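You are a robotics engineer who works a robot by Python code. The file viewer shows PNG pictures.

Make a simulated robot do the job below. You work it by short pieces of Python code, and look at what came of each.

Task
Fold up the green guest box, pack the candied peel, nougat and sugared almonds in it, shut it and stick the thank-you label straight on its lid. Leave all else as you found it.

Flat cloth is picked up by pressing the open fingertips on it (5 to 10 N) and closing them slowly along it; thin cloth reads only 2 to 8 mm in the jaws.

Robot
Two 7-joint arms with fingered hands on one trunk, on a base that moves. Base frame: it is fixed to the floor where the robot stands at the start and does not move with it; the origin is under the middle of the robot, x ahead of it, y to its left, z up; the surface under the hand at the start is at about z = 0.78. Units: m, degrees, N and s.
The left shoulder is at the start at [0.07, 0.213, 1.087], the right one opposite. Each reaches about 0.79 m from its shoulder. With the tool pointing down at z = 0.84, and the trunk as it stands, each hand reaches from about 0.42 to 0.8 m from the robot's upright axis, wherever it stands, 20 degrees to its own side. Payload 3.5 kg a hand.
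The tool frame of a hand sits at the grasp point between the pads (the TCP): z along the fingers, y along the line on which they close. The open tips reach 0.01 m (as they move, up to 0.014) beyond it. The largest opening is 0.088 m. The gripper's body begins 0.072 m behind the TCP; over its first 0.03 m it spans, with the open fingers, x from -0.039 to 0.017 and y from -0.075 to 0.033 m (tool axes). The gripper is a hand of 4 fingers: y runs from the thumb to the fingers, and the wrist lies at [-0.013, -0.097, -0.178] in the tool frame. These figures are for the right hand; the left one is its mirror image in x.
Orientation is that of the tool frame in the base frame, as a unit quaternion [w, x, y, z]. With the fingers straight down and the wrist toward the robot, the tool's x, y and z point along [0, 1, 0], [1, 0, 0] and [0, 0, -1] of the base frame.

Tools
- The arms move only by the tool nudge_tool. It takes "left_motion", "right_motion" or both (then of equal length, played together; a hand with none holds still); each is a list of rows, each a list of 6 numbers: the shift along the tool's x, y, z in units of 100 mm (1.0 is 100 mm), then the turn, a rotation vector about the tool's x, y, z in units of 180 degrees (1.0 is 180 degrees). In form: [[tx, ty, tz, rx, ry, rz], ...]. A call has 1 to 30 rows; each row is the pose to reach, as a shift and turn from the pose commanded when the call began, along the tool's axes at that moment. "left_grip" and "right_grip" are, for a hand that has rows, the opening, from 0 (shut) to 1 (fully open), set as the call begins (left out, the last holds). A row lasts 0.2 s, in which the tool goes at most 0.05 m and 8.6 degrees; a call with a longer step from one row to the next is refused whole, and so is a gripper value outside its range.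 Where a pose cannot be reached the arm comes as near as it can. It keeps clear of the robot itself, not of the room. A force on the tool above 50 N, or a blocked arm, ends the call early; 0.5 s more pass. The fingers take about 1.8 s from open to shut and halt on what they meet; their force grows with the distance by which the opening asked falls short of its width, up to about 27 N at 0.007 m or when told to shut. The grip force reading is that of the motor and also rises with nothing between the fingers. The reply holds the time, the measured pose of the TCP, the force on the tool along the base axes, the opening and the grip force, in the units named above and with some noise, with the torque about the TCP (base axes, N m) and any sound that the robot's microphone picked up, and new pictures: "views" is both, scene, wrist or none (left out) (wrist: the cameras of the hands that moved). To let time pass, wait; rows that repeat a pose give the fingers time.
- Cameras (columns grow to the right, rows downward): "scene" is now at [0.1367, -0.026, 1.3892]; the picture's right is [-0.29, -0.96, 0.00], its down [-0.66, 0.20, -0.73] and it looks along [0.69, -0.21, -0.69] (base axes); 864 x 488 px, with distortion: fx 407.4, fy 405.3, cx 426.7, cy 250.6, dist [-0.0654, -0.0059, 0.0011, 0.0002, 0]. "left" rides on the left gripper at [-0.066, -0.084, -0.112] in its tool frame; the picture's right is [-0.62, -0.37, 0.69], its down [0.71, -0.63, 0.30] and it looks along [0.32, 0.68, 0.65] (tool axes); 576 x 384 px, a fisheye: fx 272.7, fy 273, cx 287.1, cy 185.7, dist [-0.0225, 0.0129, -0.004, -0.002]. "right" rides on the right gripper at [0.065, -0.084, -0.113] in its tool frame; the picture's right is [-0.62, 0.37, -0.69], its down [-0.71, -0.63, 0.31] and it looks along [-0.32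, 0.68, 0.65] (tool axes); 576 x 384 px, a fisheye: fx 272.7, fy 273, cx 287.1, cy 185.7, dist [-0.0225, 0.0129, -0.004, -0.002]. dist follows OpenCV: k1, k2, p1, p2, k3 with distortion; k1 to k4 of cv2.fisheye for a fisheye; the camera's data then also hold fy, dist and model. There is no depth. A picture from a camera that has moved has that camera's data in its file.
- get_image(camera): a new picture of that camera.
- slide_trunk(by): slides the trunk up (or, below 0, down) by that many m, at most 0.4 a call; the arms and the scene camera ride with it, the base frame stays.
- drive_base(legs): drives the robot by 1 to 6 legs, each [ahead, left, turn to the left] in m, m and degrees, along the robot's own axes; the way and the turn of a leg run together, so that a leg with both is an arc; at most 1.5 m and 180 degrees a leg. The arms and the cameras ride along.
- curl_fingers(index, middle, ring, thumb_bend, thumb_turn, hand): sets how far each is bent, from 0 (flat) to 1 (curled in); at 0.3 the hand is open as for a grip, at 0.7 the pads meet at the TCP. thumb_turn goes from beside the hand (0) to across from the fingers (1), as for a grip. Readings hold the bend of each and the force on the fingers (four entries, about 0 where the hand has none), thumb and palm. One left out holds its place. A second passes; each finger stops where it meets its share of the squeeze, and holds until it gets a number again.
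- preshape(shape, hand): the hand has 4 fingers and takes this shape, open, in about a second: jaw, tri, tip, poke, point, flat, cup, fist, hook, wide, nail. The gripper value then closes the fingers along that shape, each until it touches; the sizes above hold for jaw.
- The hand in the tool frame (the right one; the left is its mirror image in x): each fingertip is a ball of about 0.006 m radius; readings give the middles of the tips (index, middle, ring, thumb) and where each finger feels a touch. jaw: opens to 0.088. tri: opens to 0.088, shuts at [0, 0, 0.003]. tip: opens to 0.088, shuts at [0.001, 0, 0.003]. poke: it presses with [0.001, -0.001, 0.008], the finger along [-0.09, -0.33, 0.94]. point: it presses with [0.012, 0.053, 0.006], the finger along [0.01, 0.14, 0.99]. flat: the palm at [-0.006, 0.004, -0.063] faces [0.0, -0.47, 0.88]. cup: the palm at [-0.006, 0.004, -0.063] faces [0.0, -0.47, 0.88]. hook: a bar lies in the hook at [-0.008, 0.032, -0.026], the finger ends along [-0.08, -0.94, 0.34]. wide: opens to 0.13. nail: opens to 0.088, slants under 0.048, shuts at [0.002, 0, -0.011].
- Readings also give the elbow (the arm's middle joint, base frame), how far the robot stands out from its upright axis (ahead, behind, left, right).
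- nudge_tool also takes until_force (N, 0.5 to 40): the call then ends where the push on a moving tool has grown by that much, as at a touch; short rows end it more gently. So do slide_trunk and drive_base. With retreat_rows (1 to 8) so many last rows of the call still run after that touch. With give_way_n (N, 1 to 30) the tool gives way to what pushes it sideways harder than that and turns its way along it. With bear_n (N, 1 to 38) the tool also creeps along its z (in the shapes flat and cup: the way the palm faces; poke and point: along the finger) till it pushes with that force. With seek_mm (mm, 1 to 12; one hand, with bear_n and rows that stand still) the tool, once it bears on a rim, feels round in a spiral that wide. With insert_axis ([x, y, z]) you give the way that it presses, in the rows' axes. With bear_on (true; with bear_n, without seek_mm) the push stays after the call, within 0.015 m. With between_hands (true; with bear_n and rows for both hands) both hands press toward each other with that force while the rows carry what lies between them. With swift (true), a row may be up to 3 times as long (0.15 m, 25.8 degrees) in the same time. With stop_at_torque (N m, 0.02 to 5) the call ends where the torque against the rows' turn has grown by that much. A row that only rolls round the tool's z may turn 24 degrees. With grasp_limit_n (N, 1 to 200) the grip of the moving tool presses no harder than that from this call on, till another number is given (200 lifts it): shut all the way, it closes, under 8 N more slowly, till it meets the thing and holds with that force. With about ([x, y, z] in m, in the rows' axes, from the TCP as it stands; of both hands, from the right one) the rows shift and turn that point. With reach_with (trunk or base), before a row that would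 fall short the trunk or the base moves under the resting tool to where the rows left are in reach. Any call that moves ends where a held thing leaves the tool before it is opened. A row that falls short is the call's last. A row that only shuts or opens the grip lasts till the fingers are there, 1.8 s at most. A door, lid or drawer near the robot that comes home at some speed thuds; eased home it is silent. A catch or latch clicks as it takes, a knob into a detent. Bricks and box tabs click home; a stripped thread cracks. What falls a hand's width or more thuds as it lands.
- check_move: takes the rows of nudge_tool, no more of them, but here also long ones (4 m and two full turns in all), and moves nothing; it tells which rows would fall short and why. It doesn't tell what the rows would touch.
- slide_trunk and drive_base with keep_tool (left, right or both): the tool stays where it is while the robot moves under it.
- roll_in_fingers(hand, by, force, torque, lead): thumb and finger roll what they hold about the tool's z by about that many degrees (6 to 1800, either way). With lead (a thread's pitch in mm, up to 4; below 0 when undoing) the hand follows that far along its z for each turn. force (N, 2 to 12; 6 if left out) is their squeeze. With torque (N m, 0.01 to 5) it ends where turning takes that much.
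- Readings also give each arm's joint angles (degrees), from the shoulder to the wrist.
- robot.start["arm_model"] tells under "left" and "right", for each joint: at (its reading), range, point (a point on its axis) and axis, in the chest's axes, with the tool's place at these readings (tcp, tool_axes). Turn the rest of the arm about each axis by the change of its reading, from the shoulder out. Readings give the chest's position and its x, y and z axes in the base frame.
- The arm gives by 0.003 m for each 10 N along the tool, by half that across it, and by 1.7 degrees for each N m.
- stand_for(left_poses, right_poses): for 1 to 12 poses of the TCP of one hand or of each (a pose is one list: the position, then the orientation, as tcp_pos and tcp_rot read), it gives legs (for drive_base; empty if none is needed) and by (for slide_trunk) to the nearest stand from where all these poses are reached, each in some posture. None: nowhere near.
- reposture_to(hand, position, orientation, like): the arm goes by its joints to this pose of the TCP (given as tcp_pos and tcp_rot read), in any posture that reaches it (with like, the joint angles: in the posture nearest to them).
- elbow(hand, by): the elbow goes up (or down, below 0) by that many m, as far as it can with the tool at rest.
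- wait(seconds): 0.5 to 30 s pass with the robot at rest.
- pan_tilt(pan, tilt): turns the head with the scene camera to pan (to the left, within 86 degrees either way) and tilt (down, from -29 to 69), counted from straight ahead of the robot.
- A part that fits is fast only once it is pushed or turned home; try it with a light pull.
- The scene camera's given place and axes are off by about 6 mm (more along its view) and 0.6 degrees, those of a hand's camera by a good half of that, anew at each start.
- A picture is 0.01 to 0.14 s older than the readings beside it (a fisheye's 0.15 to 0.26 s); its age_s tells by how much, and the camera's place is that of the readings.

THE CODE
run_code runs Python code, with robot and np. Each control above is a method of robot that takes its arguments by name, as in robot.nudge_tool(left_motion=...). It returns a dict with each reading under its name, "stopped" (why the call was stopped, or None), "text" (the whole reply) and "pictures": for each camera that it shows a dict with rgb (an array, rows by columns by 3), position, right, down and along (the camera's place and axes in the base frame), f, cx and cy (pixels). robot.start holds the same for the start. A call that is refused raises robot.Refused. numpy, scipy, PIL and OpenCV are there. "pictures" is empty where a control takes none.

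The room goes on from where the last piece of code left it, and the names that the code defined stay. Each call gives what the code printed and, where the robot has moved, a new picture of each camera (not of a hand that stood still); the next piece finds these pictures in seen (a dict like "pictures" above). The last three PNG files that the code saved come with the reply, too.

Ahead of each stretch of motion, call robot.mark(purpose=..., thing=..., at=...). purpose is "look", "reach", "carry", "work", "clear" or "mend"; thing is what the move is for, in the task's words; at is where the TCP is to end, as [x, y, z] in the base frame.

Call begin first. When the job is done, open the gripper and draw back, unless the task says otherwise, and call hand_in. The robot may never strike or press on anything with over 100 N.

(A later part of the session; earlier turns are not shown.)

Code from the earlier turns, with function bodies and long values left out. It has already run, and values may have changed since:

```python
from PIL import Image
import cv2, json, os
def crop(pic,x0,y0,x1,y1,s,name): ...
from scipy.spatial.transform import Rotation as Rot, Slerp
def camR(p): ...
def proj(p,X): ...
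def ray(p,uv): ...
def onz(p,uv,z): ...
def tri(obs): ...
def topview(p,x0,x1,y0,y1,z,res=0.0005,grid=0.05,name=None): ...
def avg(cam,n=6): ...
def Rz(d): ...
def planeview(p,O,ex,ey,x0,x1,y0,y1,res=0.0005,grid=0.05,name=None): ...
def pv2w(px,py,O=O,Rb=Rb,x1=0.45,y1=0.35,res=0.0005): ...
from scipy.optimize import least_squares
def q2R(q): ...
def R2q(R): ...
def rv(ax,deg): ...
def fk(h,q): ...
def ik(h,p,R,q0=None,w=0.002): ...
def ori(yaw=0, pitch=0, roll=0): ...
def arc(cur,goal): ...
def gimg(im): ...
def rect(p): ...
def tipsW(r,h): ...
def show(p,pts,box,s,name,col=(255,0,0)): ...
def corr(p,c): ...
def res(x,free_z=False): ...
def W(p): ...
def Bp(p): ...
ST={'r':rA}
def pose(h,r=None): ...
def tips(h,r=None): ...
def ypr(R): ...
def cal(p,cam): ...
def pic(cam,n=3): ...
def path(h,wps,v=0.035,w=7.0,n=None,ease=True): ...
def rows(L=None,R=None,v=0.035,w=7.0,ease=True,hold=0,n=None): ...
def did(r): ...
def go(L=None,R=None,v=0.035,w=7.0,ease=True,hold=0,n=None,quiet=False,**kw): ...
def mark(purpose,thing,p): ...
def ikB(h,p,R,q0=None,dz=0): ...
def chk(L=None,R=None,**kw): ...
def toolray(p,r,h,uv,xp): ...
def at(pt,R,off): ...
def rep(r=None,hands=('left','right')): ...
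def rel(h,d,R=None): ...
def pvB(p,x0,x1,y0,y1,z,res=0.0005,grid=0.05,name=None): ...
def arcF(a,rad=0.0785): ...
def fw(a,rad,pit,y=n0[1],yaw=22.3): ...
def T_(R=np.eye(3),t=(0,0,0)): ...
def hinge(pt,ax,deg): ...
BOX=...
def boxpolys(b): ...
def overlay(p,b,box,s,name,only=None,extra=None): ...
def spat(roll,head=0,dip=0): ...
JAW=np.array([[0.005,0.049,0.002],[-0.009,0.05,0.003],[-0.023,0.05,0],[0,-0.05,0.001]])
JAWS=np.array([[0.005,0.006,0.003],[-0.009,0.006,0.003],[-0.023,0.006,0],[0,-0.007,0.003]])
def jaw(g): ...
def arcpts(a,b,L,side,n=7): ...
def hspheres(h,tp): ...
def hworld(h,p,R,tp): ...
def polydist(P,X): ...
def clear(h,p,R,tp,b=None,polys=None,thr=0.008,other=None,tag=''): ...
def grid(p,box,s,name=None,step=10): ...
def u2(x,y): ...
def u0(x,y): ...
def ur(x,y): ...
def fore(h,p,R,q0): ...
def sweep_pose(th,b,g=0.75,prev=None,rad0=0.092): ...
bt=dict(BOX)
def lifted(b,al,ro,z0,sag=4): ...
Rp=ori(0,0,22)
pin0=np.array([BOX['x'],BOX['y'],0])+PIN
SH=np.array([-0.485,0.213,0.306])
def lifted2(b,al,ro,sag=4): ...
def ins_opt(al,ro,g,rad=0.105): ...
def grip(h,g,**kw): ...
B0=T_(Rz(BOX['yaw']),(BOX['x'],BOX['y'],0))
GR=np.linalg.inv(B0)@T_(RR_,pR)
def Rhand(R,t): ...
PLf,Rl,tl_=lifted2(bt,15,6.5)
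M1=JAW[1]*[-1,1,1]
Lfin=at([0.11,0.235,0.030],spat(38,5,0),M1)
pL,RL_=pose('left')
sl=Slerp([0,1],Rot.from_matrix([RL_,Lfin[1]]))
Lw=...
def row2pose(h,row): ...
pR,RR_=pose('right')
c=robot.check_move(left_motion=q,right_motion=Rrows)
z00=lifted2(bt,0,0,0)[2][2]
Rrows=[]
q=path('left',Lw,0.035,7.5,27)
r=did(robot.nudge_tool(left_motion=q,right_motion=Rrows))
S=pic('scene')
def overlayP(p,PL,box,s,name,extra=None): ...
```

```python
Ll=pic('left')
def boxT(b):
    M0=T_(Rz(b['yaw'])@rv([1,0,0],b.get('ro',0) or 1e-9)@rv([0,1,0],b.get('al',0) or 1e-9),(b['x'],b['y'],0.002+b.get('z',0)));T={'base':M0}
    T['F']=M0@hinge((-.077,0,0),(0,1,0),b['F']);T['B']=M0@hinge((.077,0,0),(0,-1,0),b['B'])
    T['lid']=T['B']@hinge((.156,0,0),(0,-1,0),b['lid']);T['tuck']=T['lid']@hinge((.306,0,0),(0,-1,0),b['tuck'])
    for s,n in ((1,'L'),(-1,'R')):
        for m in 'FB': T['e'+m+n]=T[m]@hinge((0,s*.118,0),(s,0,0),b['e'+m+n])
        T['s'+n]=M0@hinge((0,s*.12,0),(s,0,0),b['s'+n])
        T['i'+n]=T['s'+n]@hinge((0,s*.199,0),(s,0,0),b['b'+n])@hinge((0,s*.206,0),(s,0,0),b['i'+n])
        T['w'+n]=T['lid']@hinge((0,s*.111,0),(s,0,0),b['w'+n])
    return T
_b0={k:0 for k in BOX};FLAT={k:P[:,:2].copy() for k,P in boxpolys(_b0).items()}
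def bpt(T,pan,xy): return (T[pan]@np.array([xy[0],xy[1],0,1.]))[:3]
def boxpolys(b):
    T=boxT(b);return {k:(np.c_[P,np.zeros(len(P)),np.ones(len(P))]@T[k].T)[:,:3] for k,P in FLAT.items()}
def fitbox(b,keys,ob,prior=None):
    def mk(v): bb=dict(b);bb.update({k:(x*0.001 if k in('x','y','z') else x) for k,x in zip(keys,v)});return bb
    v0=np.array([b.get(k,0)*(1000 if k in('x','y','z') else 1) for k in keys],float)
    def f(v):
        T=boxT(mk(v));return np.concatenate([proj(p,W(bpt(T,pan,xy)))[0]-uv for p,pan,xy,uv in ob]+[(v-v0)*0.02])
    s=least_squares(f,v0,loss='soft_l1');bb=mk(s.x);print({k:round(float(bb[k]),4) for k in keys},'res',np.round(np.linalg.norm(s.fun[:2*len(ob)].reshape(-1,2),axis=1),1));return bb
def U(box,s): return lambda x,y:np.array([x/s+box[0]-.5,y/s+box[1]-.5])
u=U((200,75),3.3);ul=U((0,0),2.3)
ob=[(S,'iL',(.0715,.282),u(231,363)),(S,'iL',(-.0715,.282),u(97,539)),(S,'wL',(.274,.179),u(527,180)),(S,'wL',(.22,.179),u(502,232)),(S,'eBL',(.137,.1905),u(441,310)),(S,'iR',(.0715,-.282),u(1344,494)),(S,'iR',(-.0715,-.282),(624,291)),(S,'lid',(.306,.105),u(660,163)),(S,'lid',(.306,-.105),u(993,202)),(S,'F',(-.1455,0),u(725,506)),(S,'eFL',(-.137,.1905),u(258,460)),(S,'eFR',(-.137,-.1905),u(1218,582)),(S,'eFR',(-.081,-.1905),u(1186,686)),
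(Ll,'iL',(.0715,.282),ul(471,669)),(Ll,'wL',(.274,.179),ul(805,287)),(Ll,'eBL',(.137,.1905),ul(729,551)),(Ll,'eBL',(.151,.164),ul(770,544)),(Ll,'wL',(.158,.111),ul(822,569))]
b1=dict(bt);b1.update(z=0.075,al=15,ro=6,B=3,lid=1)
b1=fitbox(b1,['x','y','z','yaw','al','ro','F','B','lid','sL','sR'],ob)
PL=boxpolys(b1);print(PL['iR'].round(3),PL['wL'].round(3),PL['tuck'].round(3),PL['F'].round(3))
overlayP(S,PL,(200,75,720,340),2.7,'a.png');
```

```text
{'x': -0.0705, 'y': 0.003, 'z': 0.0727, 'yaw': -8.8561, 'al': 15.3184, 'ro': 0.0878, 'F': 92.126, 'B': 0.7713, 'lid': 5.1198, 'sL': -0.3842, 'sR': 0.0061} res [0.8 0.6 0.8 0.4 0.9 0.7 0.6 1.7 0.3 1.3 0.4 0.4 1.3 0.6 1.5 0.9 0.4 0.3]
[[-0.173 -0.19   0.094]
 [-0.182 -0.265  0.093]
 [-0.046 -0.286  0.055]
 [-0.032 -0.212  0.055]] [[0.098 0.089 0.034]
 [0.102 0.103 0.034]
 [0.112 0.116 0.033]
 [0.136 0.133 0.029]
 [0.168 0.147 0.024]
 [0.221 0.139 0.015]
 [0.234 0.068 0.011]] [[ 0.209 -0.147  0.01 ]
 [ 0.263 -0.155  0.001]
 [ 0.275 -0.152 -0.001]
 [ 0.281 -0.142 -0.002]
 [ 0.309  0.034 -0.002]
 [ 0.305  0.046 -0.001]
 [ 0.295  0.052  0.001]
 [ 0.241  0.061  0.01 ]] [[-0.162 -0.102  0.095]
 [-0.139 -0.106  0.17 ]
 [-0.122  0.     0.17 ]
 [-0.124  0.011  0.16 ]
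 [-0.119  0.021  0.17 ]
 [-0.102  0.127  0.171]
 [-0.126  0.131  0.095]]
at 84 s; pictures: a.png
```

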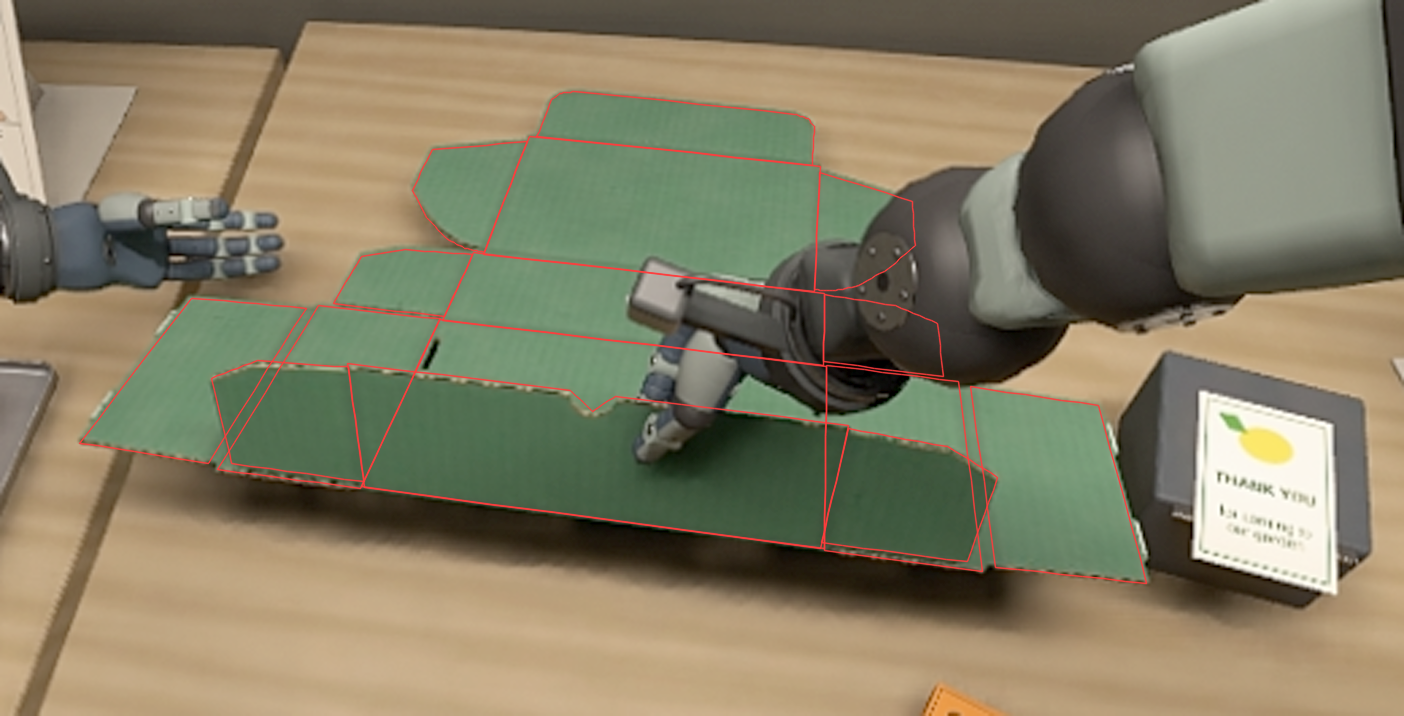

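```python
p,R=pose('right')
Rn=Rz(13)@rv([0,1,0],7)@rv([1,0,0],3)@R
wp=[(np.array([-0.135,-0.002,0.197]),Rn)]
c=chk(R=wp,v=0.008,w=2.5)
if 'every row' in c['text']:
    mark("work","lift the green guest box to get under its lid",wp[0][0])
    r=go(R=wp,v=0.008,w=2.5)
    S=pic('scene');Ll=pic('left');b2=dict(b1);b2.update(al=22,z=0.11,x=-0.08,y=0.02,yaw=0,ro=0)
    overlayP(S,boxpolys(b2),(200,75,720,340),2.7,'a.png');overlayP(Ll,boxpolys(b2),(0,0,576,384),2.3,'b.png')
```

```text
every row is in reach
t 86.5 stopped: None
right p [-0.1353 -0.0019  0.1955] ypr [ 14.8 -21.8  31.8] F [ 0.5  0.  -0.8] w 0.0001 ff [16.2, 8.9, 0.6, 0.0, 25.5, 0.1] q [152.  13.  28. 117.  -1. -22.  18.]
  > right_touch: [[0.0051, -0.0002, 0.0029], [-0.0076, -0.0022, 0.0032], [-0.0222, -0.0062, -0.0013], [-0.0001, -0.0039, 0.0004]]
at 86 s; pictures: scene, right, a.png, b.png
```

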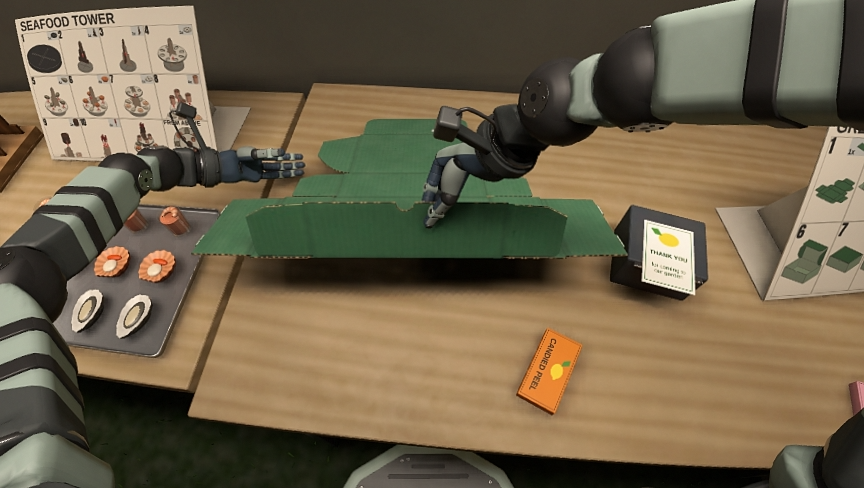

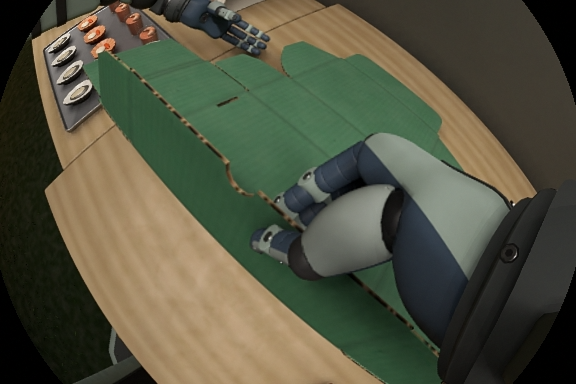

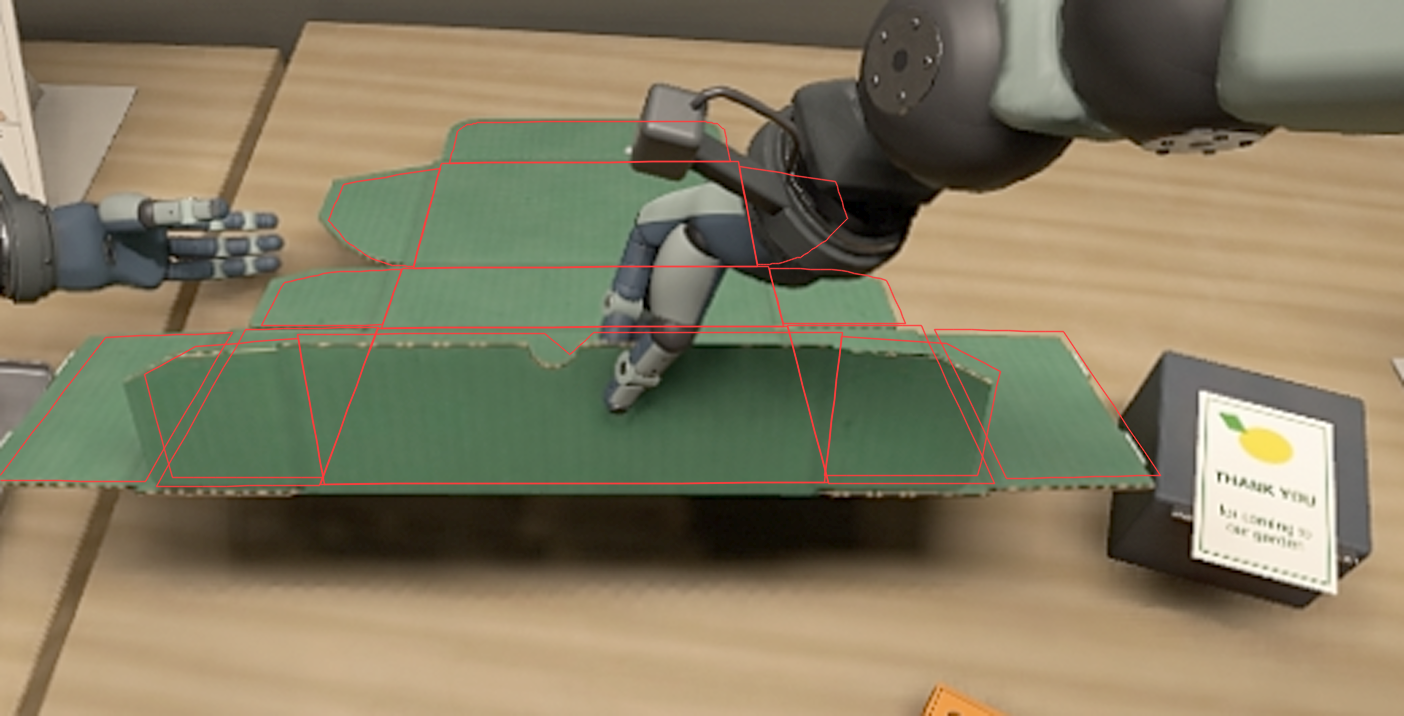

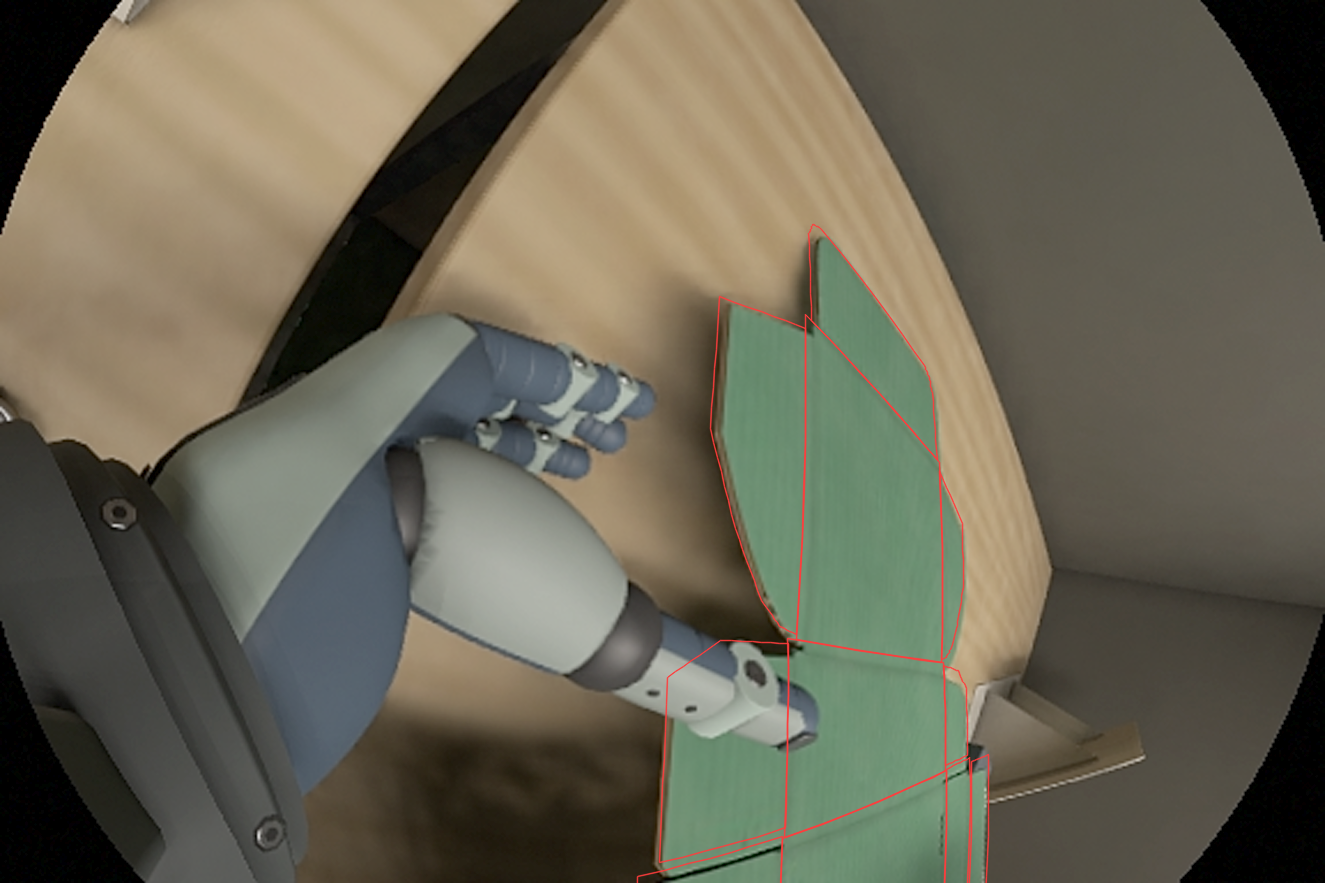

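```python
u=U((200,75),2.7)
ob=[(S,'iL',(.0715,.282),u(90,337)),(S,'iL',(-.0715,.282),(192,253)),(S,'wL',(.274,.179),u(331,179)),(S,'wL',(.22,.179),u(318,217)),(S,'eBL',(.137,.1905),u(268,280)),(S,'eBR',(.137,-.1905),u(883,279)),(S,'iR',(.0715,-.282),u(1066,334)),(S,'iR',(-.0715,-.282),u(1152,487)),(S,'lid',(.306,.105),u(441,162)),(S,'F',(-.1455,0),u(553,368)),(S,'eFL',(-.137,.1905),u(124,381)),(S,'eFR',(-.137,-.1905),u(994,381)),
(Ll,'wL',(.274,.179),ul(731,305)),(Ll,'wL',(.158,.111),ul(800,647)),(Ll,'eBL',(.081,.1905),ul(668,877))]
b2=fitbox(b2,['x','y','z','yaw','al','ro','F','B','lid'],ob);PL=boxpolys(b2);print(PL['wL'].round(3),PL['tuck'][:,2].round(3),PL['iL'].round(3))
for x in (0.085,0.10):
  for o in [(30,5,-3),(20,8,-3),(30,0,0)]:
    for y in (0.19,0.152):
        p,R=at([x,y,0.028],spat(*o),M1);q,e,Fa=fore('left',p,R,np.array(ST['r']['left_joint angles']))
        clear('left',p,R,JAW,polys=PL,thr=0.012,tag=str((x,y,o,e,(polydist(PL['iL'],Fa[:,:3])-Fa[:,3]).min().round(3))))
```

```text
{'x': -0.0853, 'y': 0.0255, 'z': 0.1156, 'yaw': -0.5593, 'al': 19.9333, 'ro': -0.0733, 'F': 91.5195, 'B': -3.1213, 'lid': 7.9004} res [2.4 0.4 1.8 0.8 2.1 0.6 1.6 1.1 1.9 1.2 0.2 1.3 3.2 0.3 3.7]
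[[0.063 0.135 0.06 ]
 [0.065 0.149 0.059]
 [0.073 0.164 0.057]
 [0.094 0.184 0.051]
 [0.123 0.202 0.043]
 [0.175 0.202 0.029]
 [0.198 0.134 0.023]] [0.021 0.007 0.004 0.003 0.002 0.004 0.006 0.021] [[-0.153  0.232  0.142]
 [-0.15   0.308  0.141]
 [-0.016  0.307  0.092]
 [-0.014  0.231  0.092]]
(0.085, 0.19, (30, 5, -3), np.float64(0.0), np.float64(0.056)) left rng-table 6, flange-iL 6, rngT-table 7, idxT-wL 7
(0.085, 0.152, (30, 5, -3), np.float64(0.0), np.float64(0.031)) left flange-iL 5, rng-table 6, idx-wL 6, idxT-wL 7, rngT-table 7, j7-iL 8, palm-eBL 8
(0.085, 0.19, (20, 8, -3), np.float64(0.0), np.float64(0.061)) left rng-table 8, idxT-wL 9, rngT-table 9
(0.085, 0.152, (20, 8, -3), np.float64(0.0), np.float64(0.04)) left palm-eBL 5, rng-table 8, idx-wL 9, idxT-wL 9, rngT-table 9
(0.085, 0.19, (30, 0, 0), np.float64(0.0), np.float64(0.063)) left idxT-wL 7, rng-table 8, rngT-table 9
(0.085, 0.152, (30, 0, 0), np.float64(0.0), np.float64(0.043)) left idx-wL 2, palm-eBL 5, idxT-wL 5, rng-table 8, rngT-table 9
(0.1, 0.19, (30, 5, -3), np.float64(0.0), np.float64(0.057)) left idxT-wL 3, rng-table 6, rngT-table 7
(0.1, 0.152, (30, 5, -3), np.float64(0.0), np.float64(0.034)) left idx-wL 1, idxT-wL 3, rng-table 6, rngT-table 7
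(0.1, 0.19, (20, 8, -3), np.float64(0.0), np.float64(0.06)) left idxT-wL 5, rng-table 8, rngT-table 9
(0.1, 0.152, (20, 8, -3), np.float64(0.0), np.float64(0.043)) left idx-wL 4, idxT-wL 5, rng-table 8, rngT-table 9, palm-eBL 11
(0.1, 0.19, (30, 0, 0), np.float64(0.0), np.float64(0.065)) left idxT-wL 3, rng-table 8, rngT-table 9, idx-wL 10
(0.1, 0.152, (30, 0, 0), np.float64(0.0), np.float64(0.046)) left idx-wL -2, idxT-wL 1, rng-table 8, rngT-table 9
at 86 s; pictures: none, as the robot has not moved
```

```python
bt.update(x=-0.072,y=0.025,yaw=0,F=90,al=0,ro=0,z=0,B=0,lid=0)
def tilted(b,s,lid=-5):
    bb=dict(b);a=np.radians(s);bb.update(al=-s,x=b['x']-0.077+0.077*np.cos(a),z=0.077*np.sin(a),lid=lid);return bb
def sweep2(states,rad0,x0,y0=0.12,g=1):
    tp=jaw(g);Mx=tp[1]*[-1,1,1];PLs=[boxpolys(b) for b in states];Ts=[boxT(b) for b in states];TB=Ts[0]['B']
    def mk(v): return at((TB@np.array([0.077+v[0]*.01,v[1]*.01,-v[5]*.001,1]))[:3],spat(*v[2:5]),Mx)
    def f(v):
        p,R=mk(v);S,N=hworld('left',p,R,tp);X=S[:,:3];out=[]
        tip=np.array([n.endswith('T') and n[:3]!='thb' for n in N]);fing=np.array([n[:3] in('idx','mid','rng') for n in N])
        for k,(PL,T) in enumerate(zip(PLs,Ts)):
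            d=np.min([polydist(PL[q],X) for q in ('B','lid','wL','eBL','sL','iL','base','F','eFL')],0)-S[:,3]
            Xl=(np.c_[X,np.ones(len(X))]@np.linalg.inv(T['B']).T)
            side=-Xl[:,2]-S[:,3]-0.001
            d=np.where(fing&(Xl[:,1]<0.185),np.minimum(d,side),d)
            need=np.where(tip,0,np.where(fing,0.002,0.008))
            out.append(np.maximum(0,need-d)*1000*(1 if k==0 else 0.3))
            if k==0: out.append([d[tip].min()*3000])
        wr=p+R@np.array([0.013,-0.097,-0.178])
        return np.concatenate(out+[np.maximum(0,0.008-(X[:,2]-S[:,3]))*1000,[max(0,np.linalg.norm(wr-SH)-0.548)*1000,(v[0]-rad0*100)*3,(v[1]-y0*100)*4,(v[2]-x0[2])*.1,(v[3]-x0[3])*.05,(v[4]-x0[4])*.05]])
    s=least_squares(f,x0,diff_step=1e-3);return s.x,mk(s.x),s.cost
SW={}
for th,rad,ro in ((36,0.082,38),(50,0.076,50),(70,0.072,68),(90,0.07,85),(108,0.07,100),(124,0.07,112)):
    b=dict(bt);b['B']=th;st=[b]+([tilted(bt,14)] if th==36 else [])
    v,(p,R),c=sweep2(st,rad,[rad*100,12,ro,-3,-17,8.5]);q,e,Fa=fore('left',p,R,np.array([85,38,50,55,-30,-45,40]));SW[th]=(p,R)
    print(th,v.round(1),round(c,1),q,e,'wrist',(p+R@[0.013,-0.097,-0.178]).round(3),'idx',(p+R@(JAW[0]*[-1,1,1])).round(3))
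    for bb in st: clear('left',p,R,JAW,bb,thr=0.006,tag='    ')
```

```text
36 [  8.5  12.9  47.4  -2.5 -12.8  11.2] 11.9 [ 80.  39.  56.  51. -31. -55.  44.] 0.0 wrist [0.008 0.363 0.116] idx [0.089 0.155 0.053]
     left idxT-wL 0, idx-wL 4, midT-wL 4
     left idxT-wL -1, idx-wL 4, palm-eBL 6
50 [  7.6  12.   43.9 -12.6 -14.3   8.2] 0.3 [ 88.  37.  49.  52. -26. -61.  44.] 0.0 wrist [0.023 0.353 0.155] idx [0.07  0.143 0.065]
     left rngT-eBL 0, midT-eBL 1, midT-B 1, idxT-wL 1, midT-wL 3, rngT-B 3, idxT-lid 4, rng-eBL 4, midT-lid 5
70 [  7.2  12.   65.8 -16.  -17.7   7.5] 0.2 [ 95.  42.  38.  68. -35. -49.  25.] 0.0 wrist [-0.018  0.355  0.153] idx [0.042 0.142 0.08 ]
     left rngT-eBL 0, midT-eBL 0, midT-B 0, idxT-wL 0, idxT-lid 3, idxT-B 3, rngT-B 4, idxT-eBL 5, midT-wL 5
90 [  7.   12.   86.2 -17.6 -16.5   7.5] 0.3 [101.  48.  30.  85. -37. -34.  -1.] 0.0 wrist [-0.073  0.352  0.139] idx [0.013 0.142 0.086]
     left midT-eBL 0, rngT-eBL 0, idxT-wL 0, midT-B 0, idxT-B 2, idxT-lid 2, idxT-eBL 3, rngT-B 4, idx-wL 6
108 [  7.   12.   98.8 -16.5 -11.6   8.9] 0.3 [ 97.  54.  32.  95. -41. -23. -20.] 0.0 wrist [-0.123  0.345  0.11 ] idx [-0.011  0.142  0.085]
     left rngT-eBL 0, midT-eBL 1, midT-B 2, rng-eBL 2, idxT-wL 3, idxT-B 4, rngT-B 4, idxT-lid 5, idxT-eBL 5
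124 [  7.2  12.7 121.5 -11.2 -13.6   7.5] 4.8 [ 76.  51.  39.  81. -65. -31. -32.] 0.0 wrist [-0.134  0.359  0.045] idx [-0.037  0.15   0.077]
     left idxT-wL -0, midT-eBL -0, rngT-eBL 0, rng-eBL 2, midT-B 4, idxT-eBL 4, idxT-B 5, idx-wL 5, midT-wL 6
at 86 s; pictures: none, as the robot has not moved
```

```python
Lin=at([0.082,0.156,0.030],spat(26,4,-4),M1)
clear('left',*Lin,JAW,polys=PL,thr=0.012)
pR,RR_=pose('right');GR=np.linalg.inv(boxT(b2)['base'])@T_(RR_,pR)
bi=tilted(bt,13);Mf=boxT(bi)['base']@GR;Rend=(Mf[:3,3]+[0,0,-0.001],rv([0,1,0],6)@Mf[:3,:3]);print(Rend[0],ypr(Rend[1]))
chk(L=[Lin,SW[36]],R=[Rend],v=0.012,w=3)
mark("reach","back wall of the green guest box",Lin[0])
r=go(L=[at([0.086,0.215,0.030],spat(28,4,-4),M1),Lin],v=0.012,w=4)
print(tips('left'))
Ll=pic('left');overlayP(Ll,PL,(100,50,500,384),3,'b.png');
```

```text
left idx-wL 6, idxT-wL 6, rng-table 8, rngT-table 10, palm-eBL 11, flange-iL 11
[-0.158  -0.003   0.0566] [14.2931  4.2609 24.981 ]
every row is in reach
t 88.8 stopped: None
left p [0.0666 0.1647 0.0778] ypr [  -8.8  -63.1 -102. ] F [ 0.3 -0.  -0.3] w 0.0879 ff [0.0, 0.0, 0.0, 0.0, 0.0, 0.0] q [ 78.  44.  83.  61.  24. -45.  28.]
  > right_touch: [[0.0063, -0.0004, 0.0036], [-0.0087, -0.0029, 0.0031], [-0.0214, -0.0057, -0.0018], [0.0006, -0.0036, 0.0018]]
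[[0.093  0.1604 0.0365]
 [0.0804 0.158  0.029 ]
 [0.0679 0.1595 0.0229]
 [0.0444 0.1664 0.1223]]
at 89 s; pictures: scene, left, b.png
```

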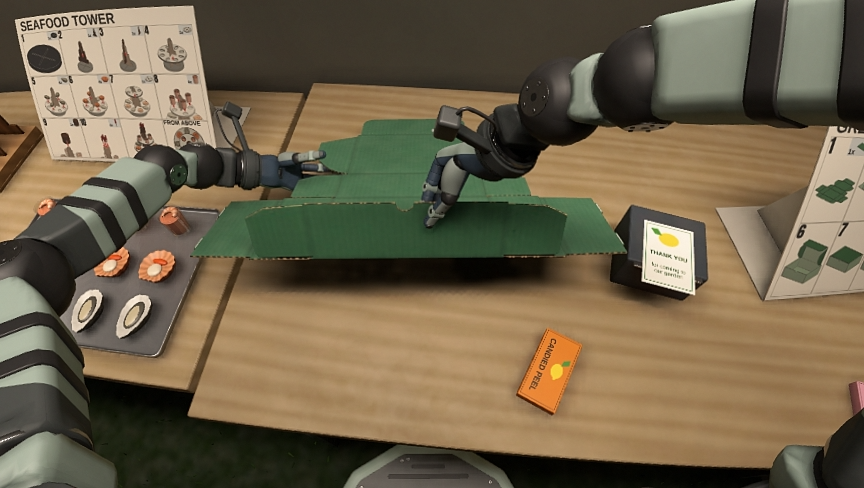

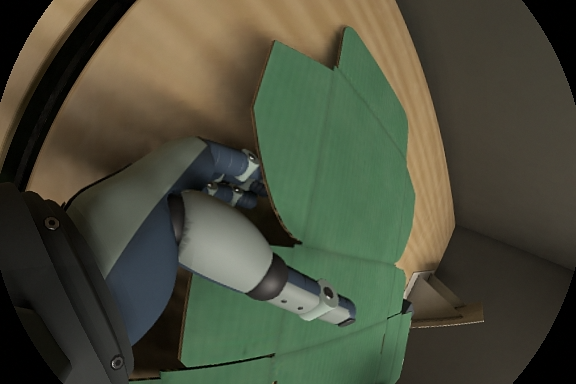

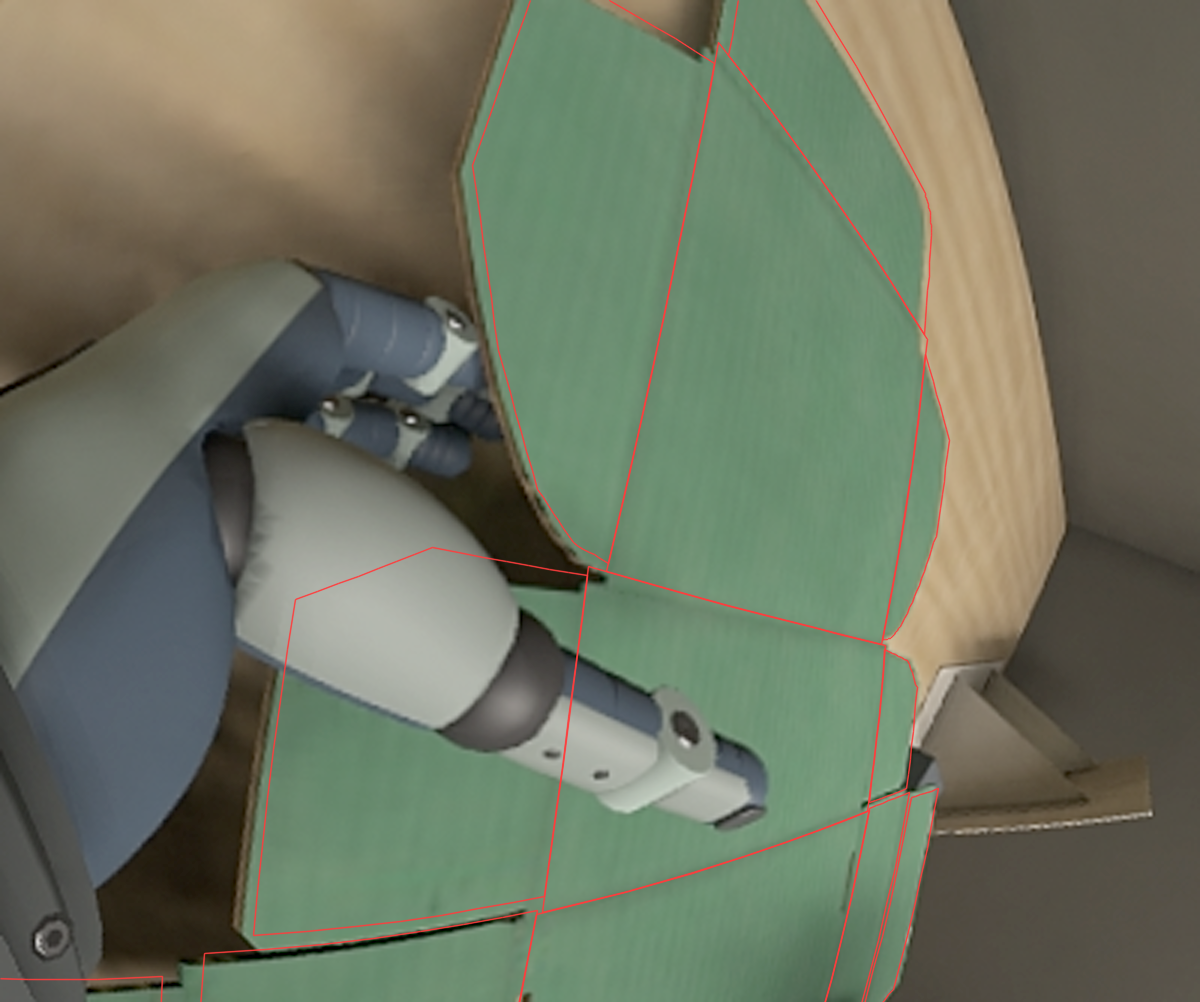

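```python
mark("carry","green guest box",Rend[0])
r=go(L=[SW[36]],R=[(Rend[0]+[0,0,0.003],Rend[1])],v=0.011,w=2.5)
print(tips('left'))
S=pic('scene');Ll=pic('left');PL=boxpolys(bi)
overlayP(S,PL,(200,75,720,340),2.7,'a.png');overlayP(Ll,PL,(0,0,576,384),2.3,'b.png');
```

```text
t 92.3 stopped: None
left p [0.0527 0.1682 0.0812] ypr [-17.2 -42.6 -99.2] F [ 1.7  0.4 -0.4] w 0.0853 ff [0.9, 0.0, 0.0, 0.0, 0.0, 0.0] q [ 74.  43.  82.  56.  10. -55.  13.]
right p [-0.1602 -0.003   0.0607] ypr [14.3  4.  24.7] F [-0.2  0.2  0.1] w 0.0001 ff [16.6, 7.2, 2.2, 0.1, 26.2, 0.1] q [131.   6.  24. 136.  -6.  40.  -6.]
  > left_touch: [[-0.01, 0.0374, -0.0174], -, -, -]
  > right_touch: [[0.0046, 0.0, 0.0036], [-0.01, -0.0035, 0.0032], [-0.0218, -0.0053, -0.0012], [-0.0011, -0.004, 0.0018]]
[[0.0881 0.1554 0.0541]
 [0.0808 0.1552 0.0405]
 [0.0716 0.1583 0.0303]
 [0.0174 0.1772 0.115 ]]
at 92 s; pictures: scene, right, left, a.png, b.png
```

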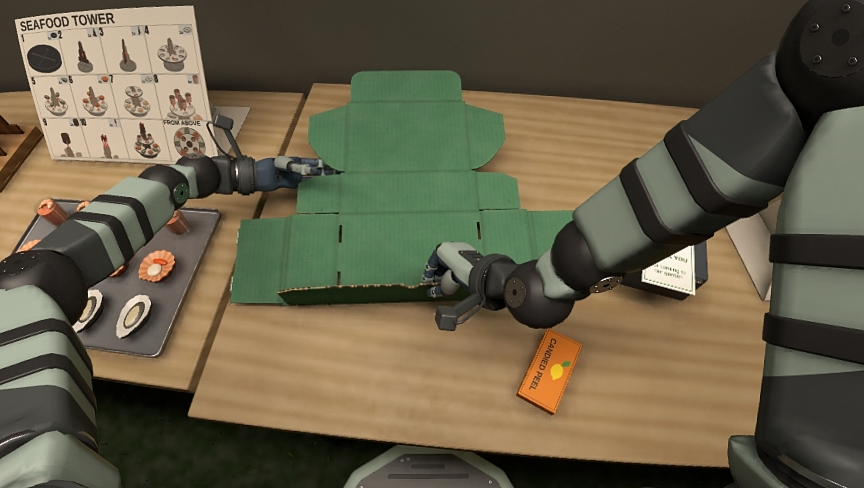

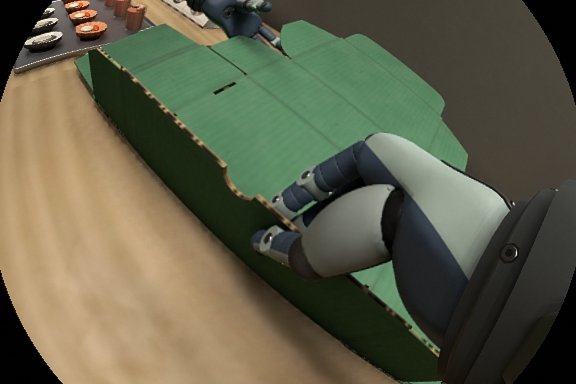

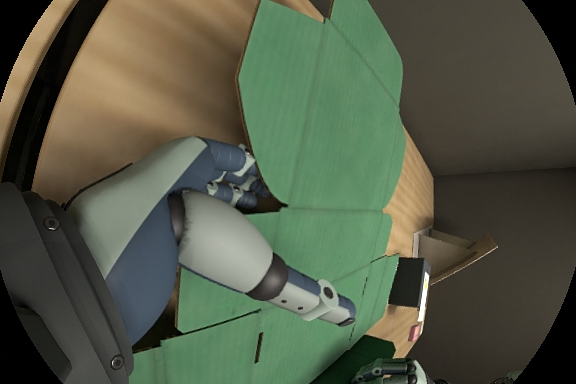

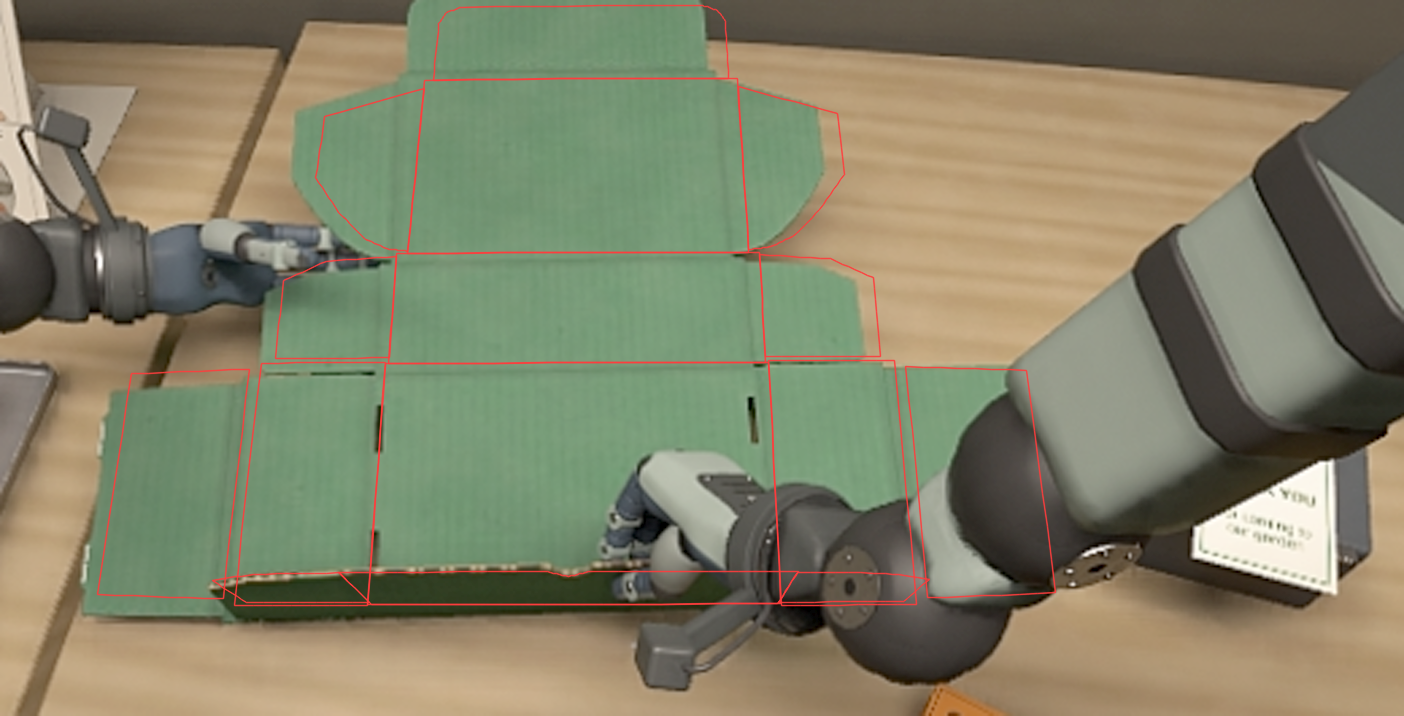

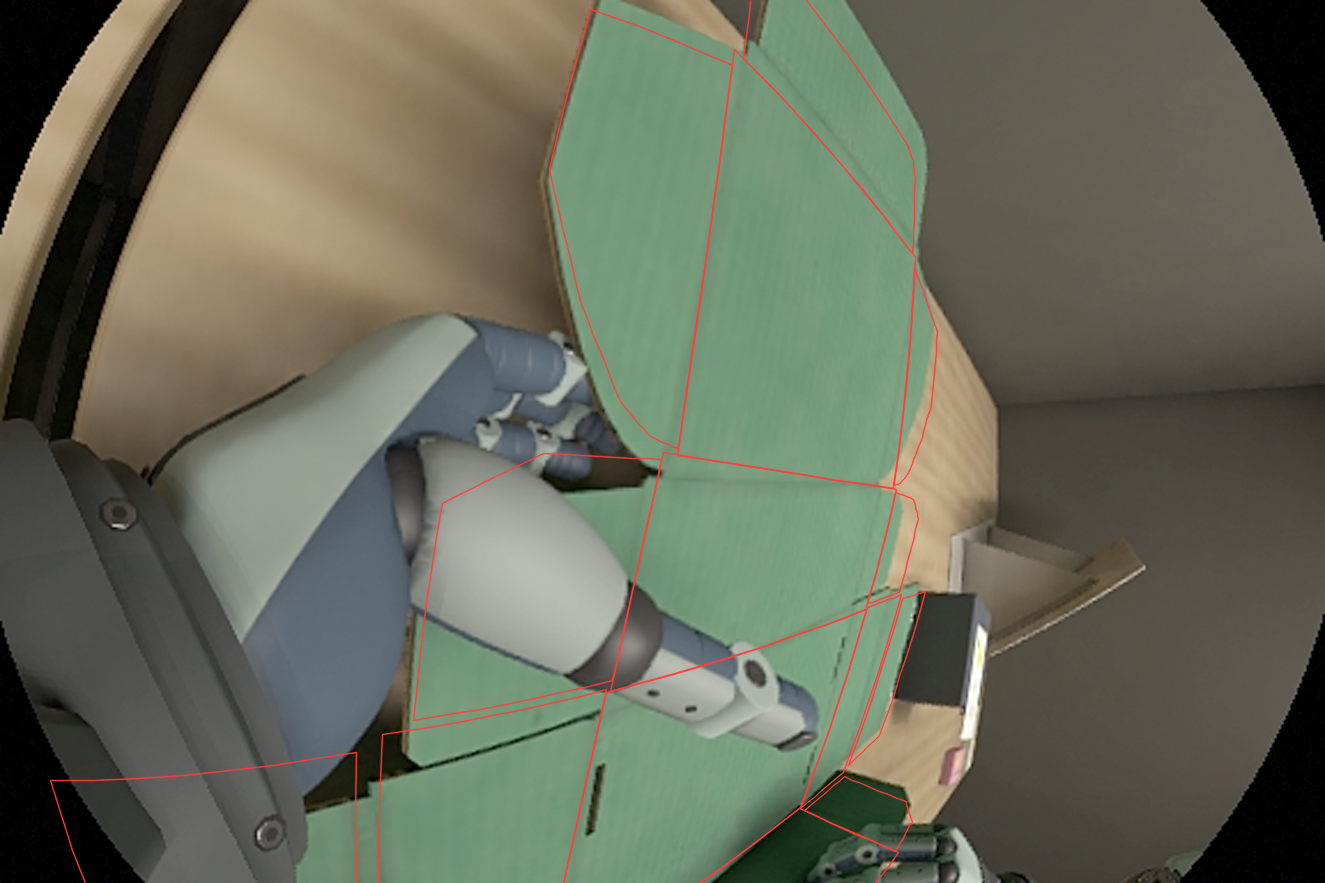

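```python
ob=[(S,'iL',(.0715,.282),u(112,392)),(S,'iL',(-.0715,.282),u(83,613)),(S,'wL',(.274,.179),u(297,109)),(S,'wL',(.22,.179),u(292,175)),(S,'eBL',(.137,.1905),u(263,293)),(S,'eBL',(.081,.1905),u(261,370)),(S,'eBR',(.137,-.1905),u(855,279)),(S,'eBR',(.081,-.1905),u(863,357)),(S,'wR',(.274,-.179),u(817,107)),(S,'lid',(.306,.105),u(407,74)),(S,'lid',(.306,-.105),u(706,72)),(S,'F',(-.1455,0),u(568,577)),(S,'base',(.041,.115),u(379,428)),(S,'base',(.041,-.115),u(752,420)),
(Ll,'wL',(.22,.179),ul(545,180)),(Ll,'wL',(.158,.111),ul(660,470)),(Ll,'eBL',(.081,.1905),ul(410,760)),(Ll,'base',(.041,.115),ul(596,798))]
b3=fitbox(bi,['x','y','z','yaw','al','ro','F','B','lid','wL'],ob);PL=boxpolys(b3);print(PL['base'].round(4))
fc=(PL['base'][0]+PL['base'][3])/2
bt.update(yaw=b3['yaw']);c_=fc+Rz(bt['yaw'])@[0.077,0,0];bt.update(x=c_[0],y=c_[1]);print(bt['x'],bt['y'],bt['yaw'])
def bx(p,b=None):
    b=b or BOX;return np.array([b['x'],b['y'],0])+Rz(b['yaw'])@np.asarray(p,float)
Rh=Rz(bt['yaw'])@ori(85,-0.5,-4);ph=bx([-0.032,-0.105,0.012],bt)
p,R=pose('right')
Rw=[(p+[0,0,0.042],R),(p+[0.03,-0.035,0.058],Rz(25)@R@rv([0,1,0],-10)),(ph+[0.002,0,0.095],Rh),(ph+[0.002,0,0.035],Rh)]
n=path('right',Rw,0.025,7);q=path('right',Rw,0.025,7,n);print(n)
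for k in range(n): clear('right',*row2pose('right',q[k]),jaw(0.6 if k<3 else 1),polys=PL,thr=0.01,tag=str(k))
chk(R=Rw+[(ph,Rh)],v=0.025)
b=dict(bt);b['B']=124;clear('right',ph,Rh,JAW,b)
```

```text
{'x': -0.0764, 'y': 0.0279, 'z': 0.0163, 'yaw': 2.7275, 'al': -10.5996, 'ro': 1.8779, 'F': 88.6698, 'B': 3.0704, 'lid': -0.8998, 'wL': 4.4416} res [1.7 0.7 0.  0.3 1.9 0.2 0.2 0.8 0.5 0.4 0.7 2.2 1.1 1.4 0.1 0.  5.6 3. ]
[[-0.1463 -0.095   0.0002]
 [ 0.0049 -0.0887  0.0285]
 [-0.0065  0.1508  0.0364]
 [-0.1577  0.1446  0.0081]]
-0.07511535727746078 0.02843806983525512 2.727453040468769
18
0 right 
1 right 
2 right 
3 right 
4 right 
5 right 
6 right 
7 right 
8 right 
9 right 
10 right 
11 right 
12 right 
13 right 
14 right 
15 right 
16 right 
17 right 
every row is in reach
 right j7-wR -25, flange-wR -14, j6-wR -3, midT-base -0, idxT-base -0, palm-wR 0, thbT-sR 2, midT-table 2, idxT-table 2
at 92 s; pictures: scene
```

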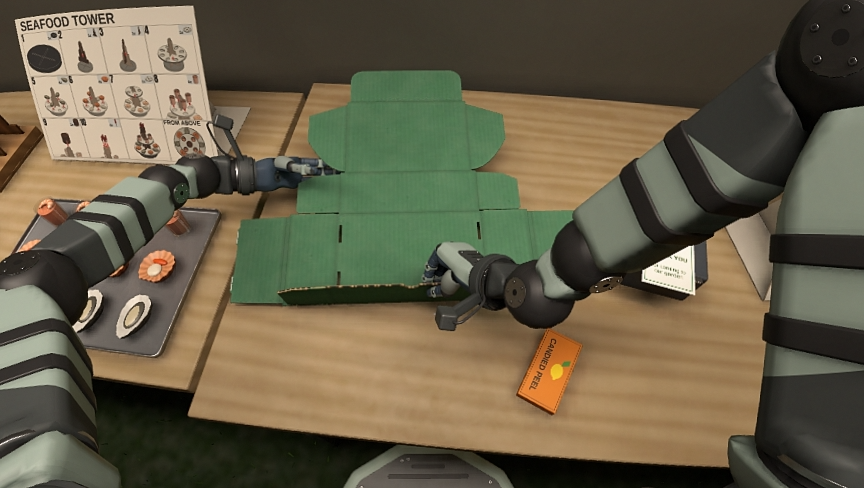

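```python
Rh=Rz(bt['yaw'])@ori(84,0.3,-4.5);ph=bx([-0.036,-0.124,0.012],bt)
b=dict(bt);b['B']=122;clear('right',ph,Rh,JAW,b,thr=0.012)
mark("reach","floor of the green guest box",ph+[0,0,0.03])
r=go(R=[rel('right',[0,0,-0.003])],n=3,ease=False,right_grip=0.5)
p,R=pose('right')
Rw=[(p+[0,0,0.044],R),(p+[0.03,-0.035,0.06],Rz(25)@R@rv([0,1,0],-10)),(ph+[0.002,0,0.095],Rh),(ph+[0.002,0,0.028],Rh)]
r=go(R=Rw,v=0.025,right_grip=1.0);rep(r,['left'])
S=pic('scene');Ll=pic('left')
overlayP(S,PL,(200,55,720,340),2.7,'a.png');overlayP(Ll,PL,(0,0,576,384),2.3,'b.png');
```

```text
right flange-wR -7, j7-wR -7, idxT-base 0, midT-base 0, thbT-sR 1, idxT-table 2, midT-table 2, thbT-table 3, rngT-base 5
t 94.9 stopped: None
right p [-0.1582 -0.0054  0.0575] ypr [14.4  4.  24.8] F [ 0.5 -0.3  0.6] w 0.0436 ff [0.0, 0.1, 0.0, 0.0, 0.0, 0.1] q [131.   7.  24. 136.  -7.  41.  -6.]
  > left_touch: [[-0.0081, 0.0366, 0.0058], -, -, -]
t 99.0 stopped: None
right p [-0.1045 -0.0964  0.0388] ypr [86.6  0.6 -4.7] F [ 0.2 -1.   0.3] w 0.0816 ff [0.1, 0.0, 0.1, 0.1, 0.1, 0.0] q [129.  14.   8. 110. -23. -15. -87.]
  > left_touch: [[-0.0077, 0.0378, 0.0049], -, -, -]
t 99.0 stopped: None
left p [0.0524 0.1676 0.0814] ypr [-17.2 -42.6 -99.2] F [-0.1  0.2 -0.6] w 0.0851 ff [0.6, 0.0, 0.0, 0.0, 0.1, 0.0] q [ 74.  43.  82.  56.  10. -55.  13.]
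  > left_touch: [[-0.0077, 0.0378, 0.0049], -, -, -]
at 102 s; pictures: scene, right, a.png, b.png
```

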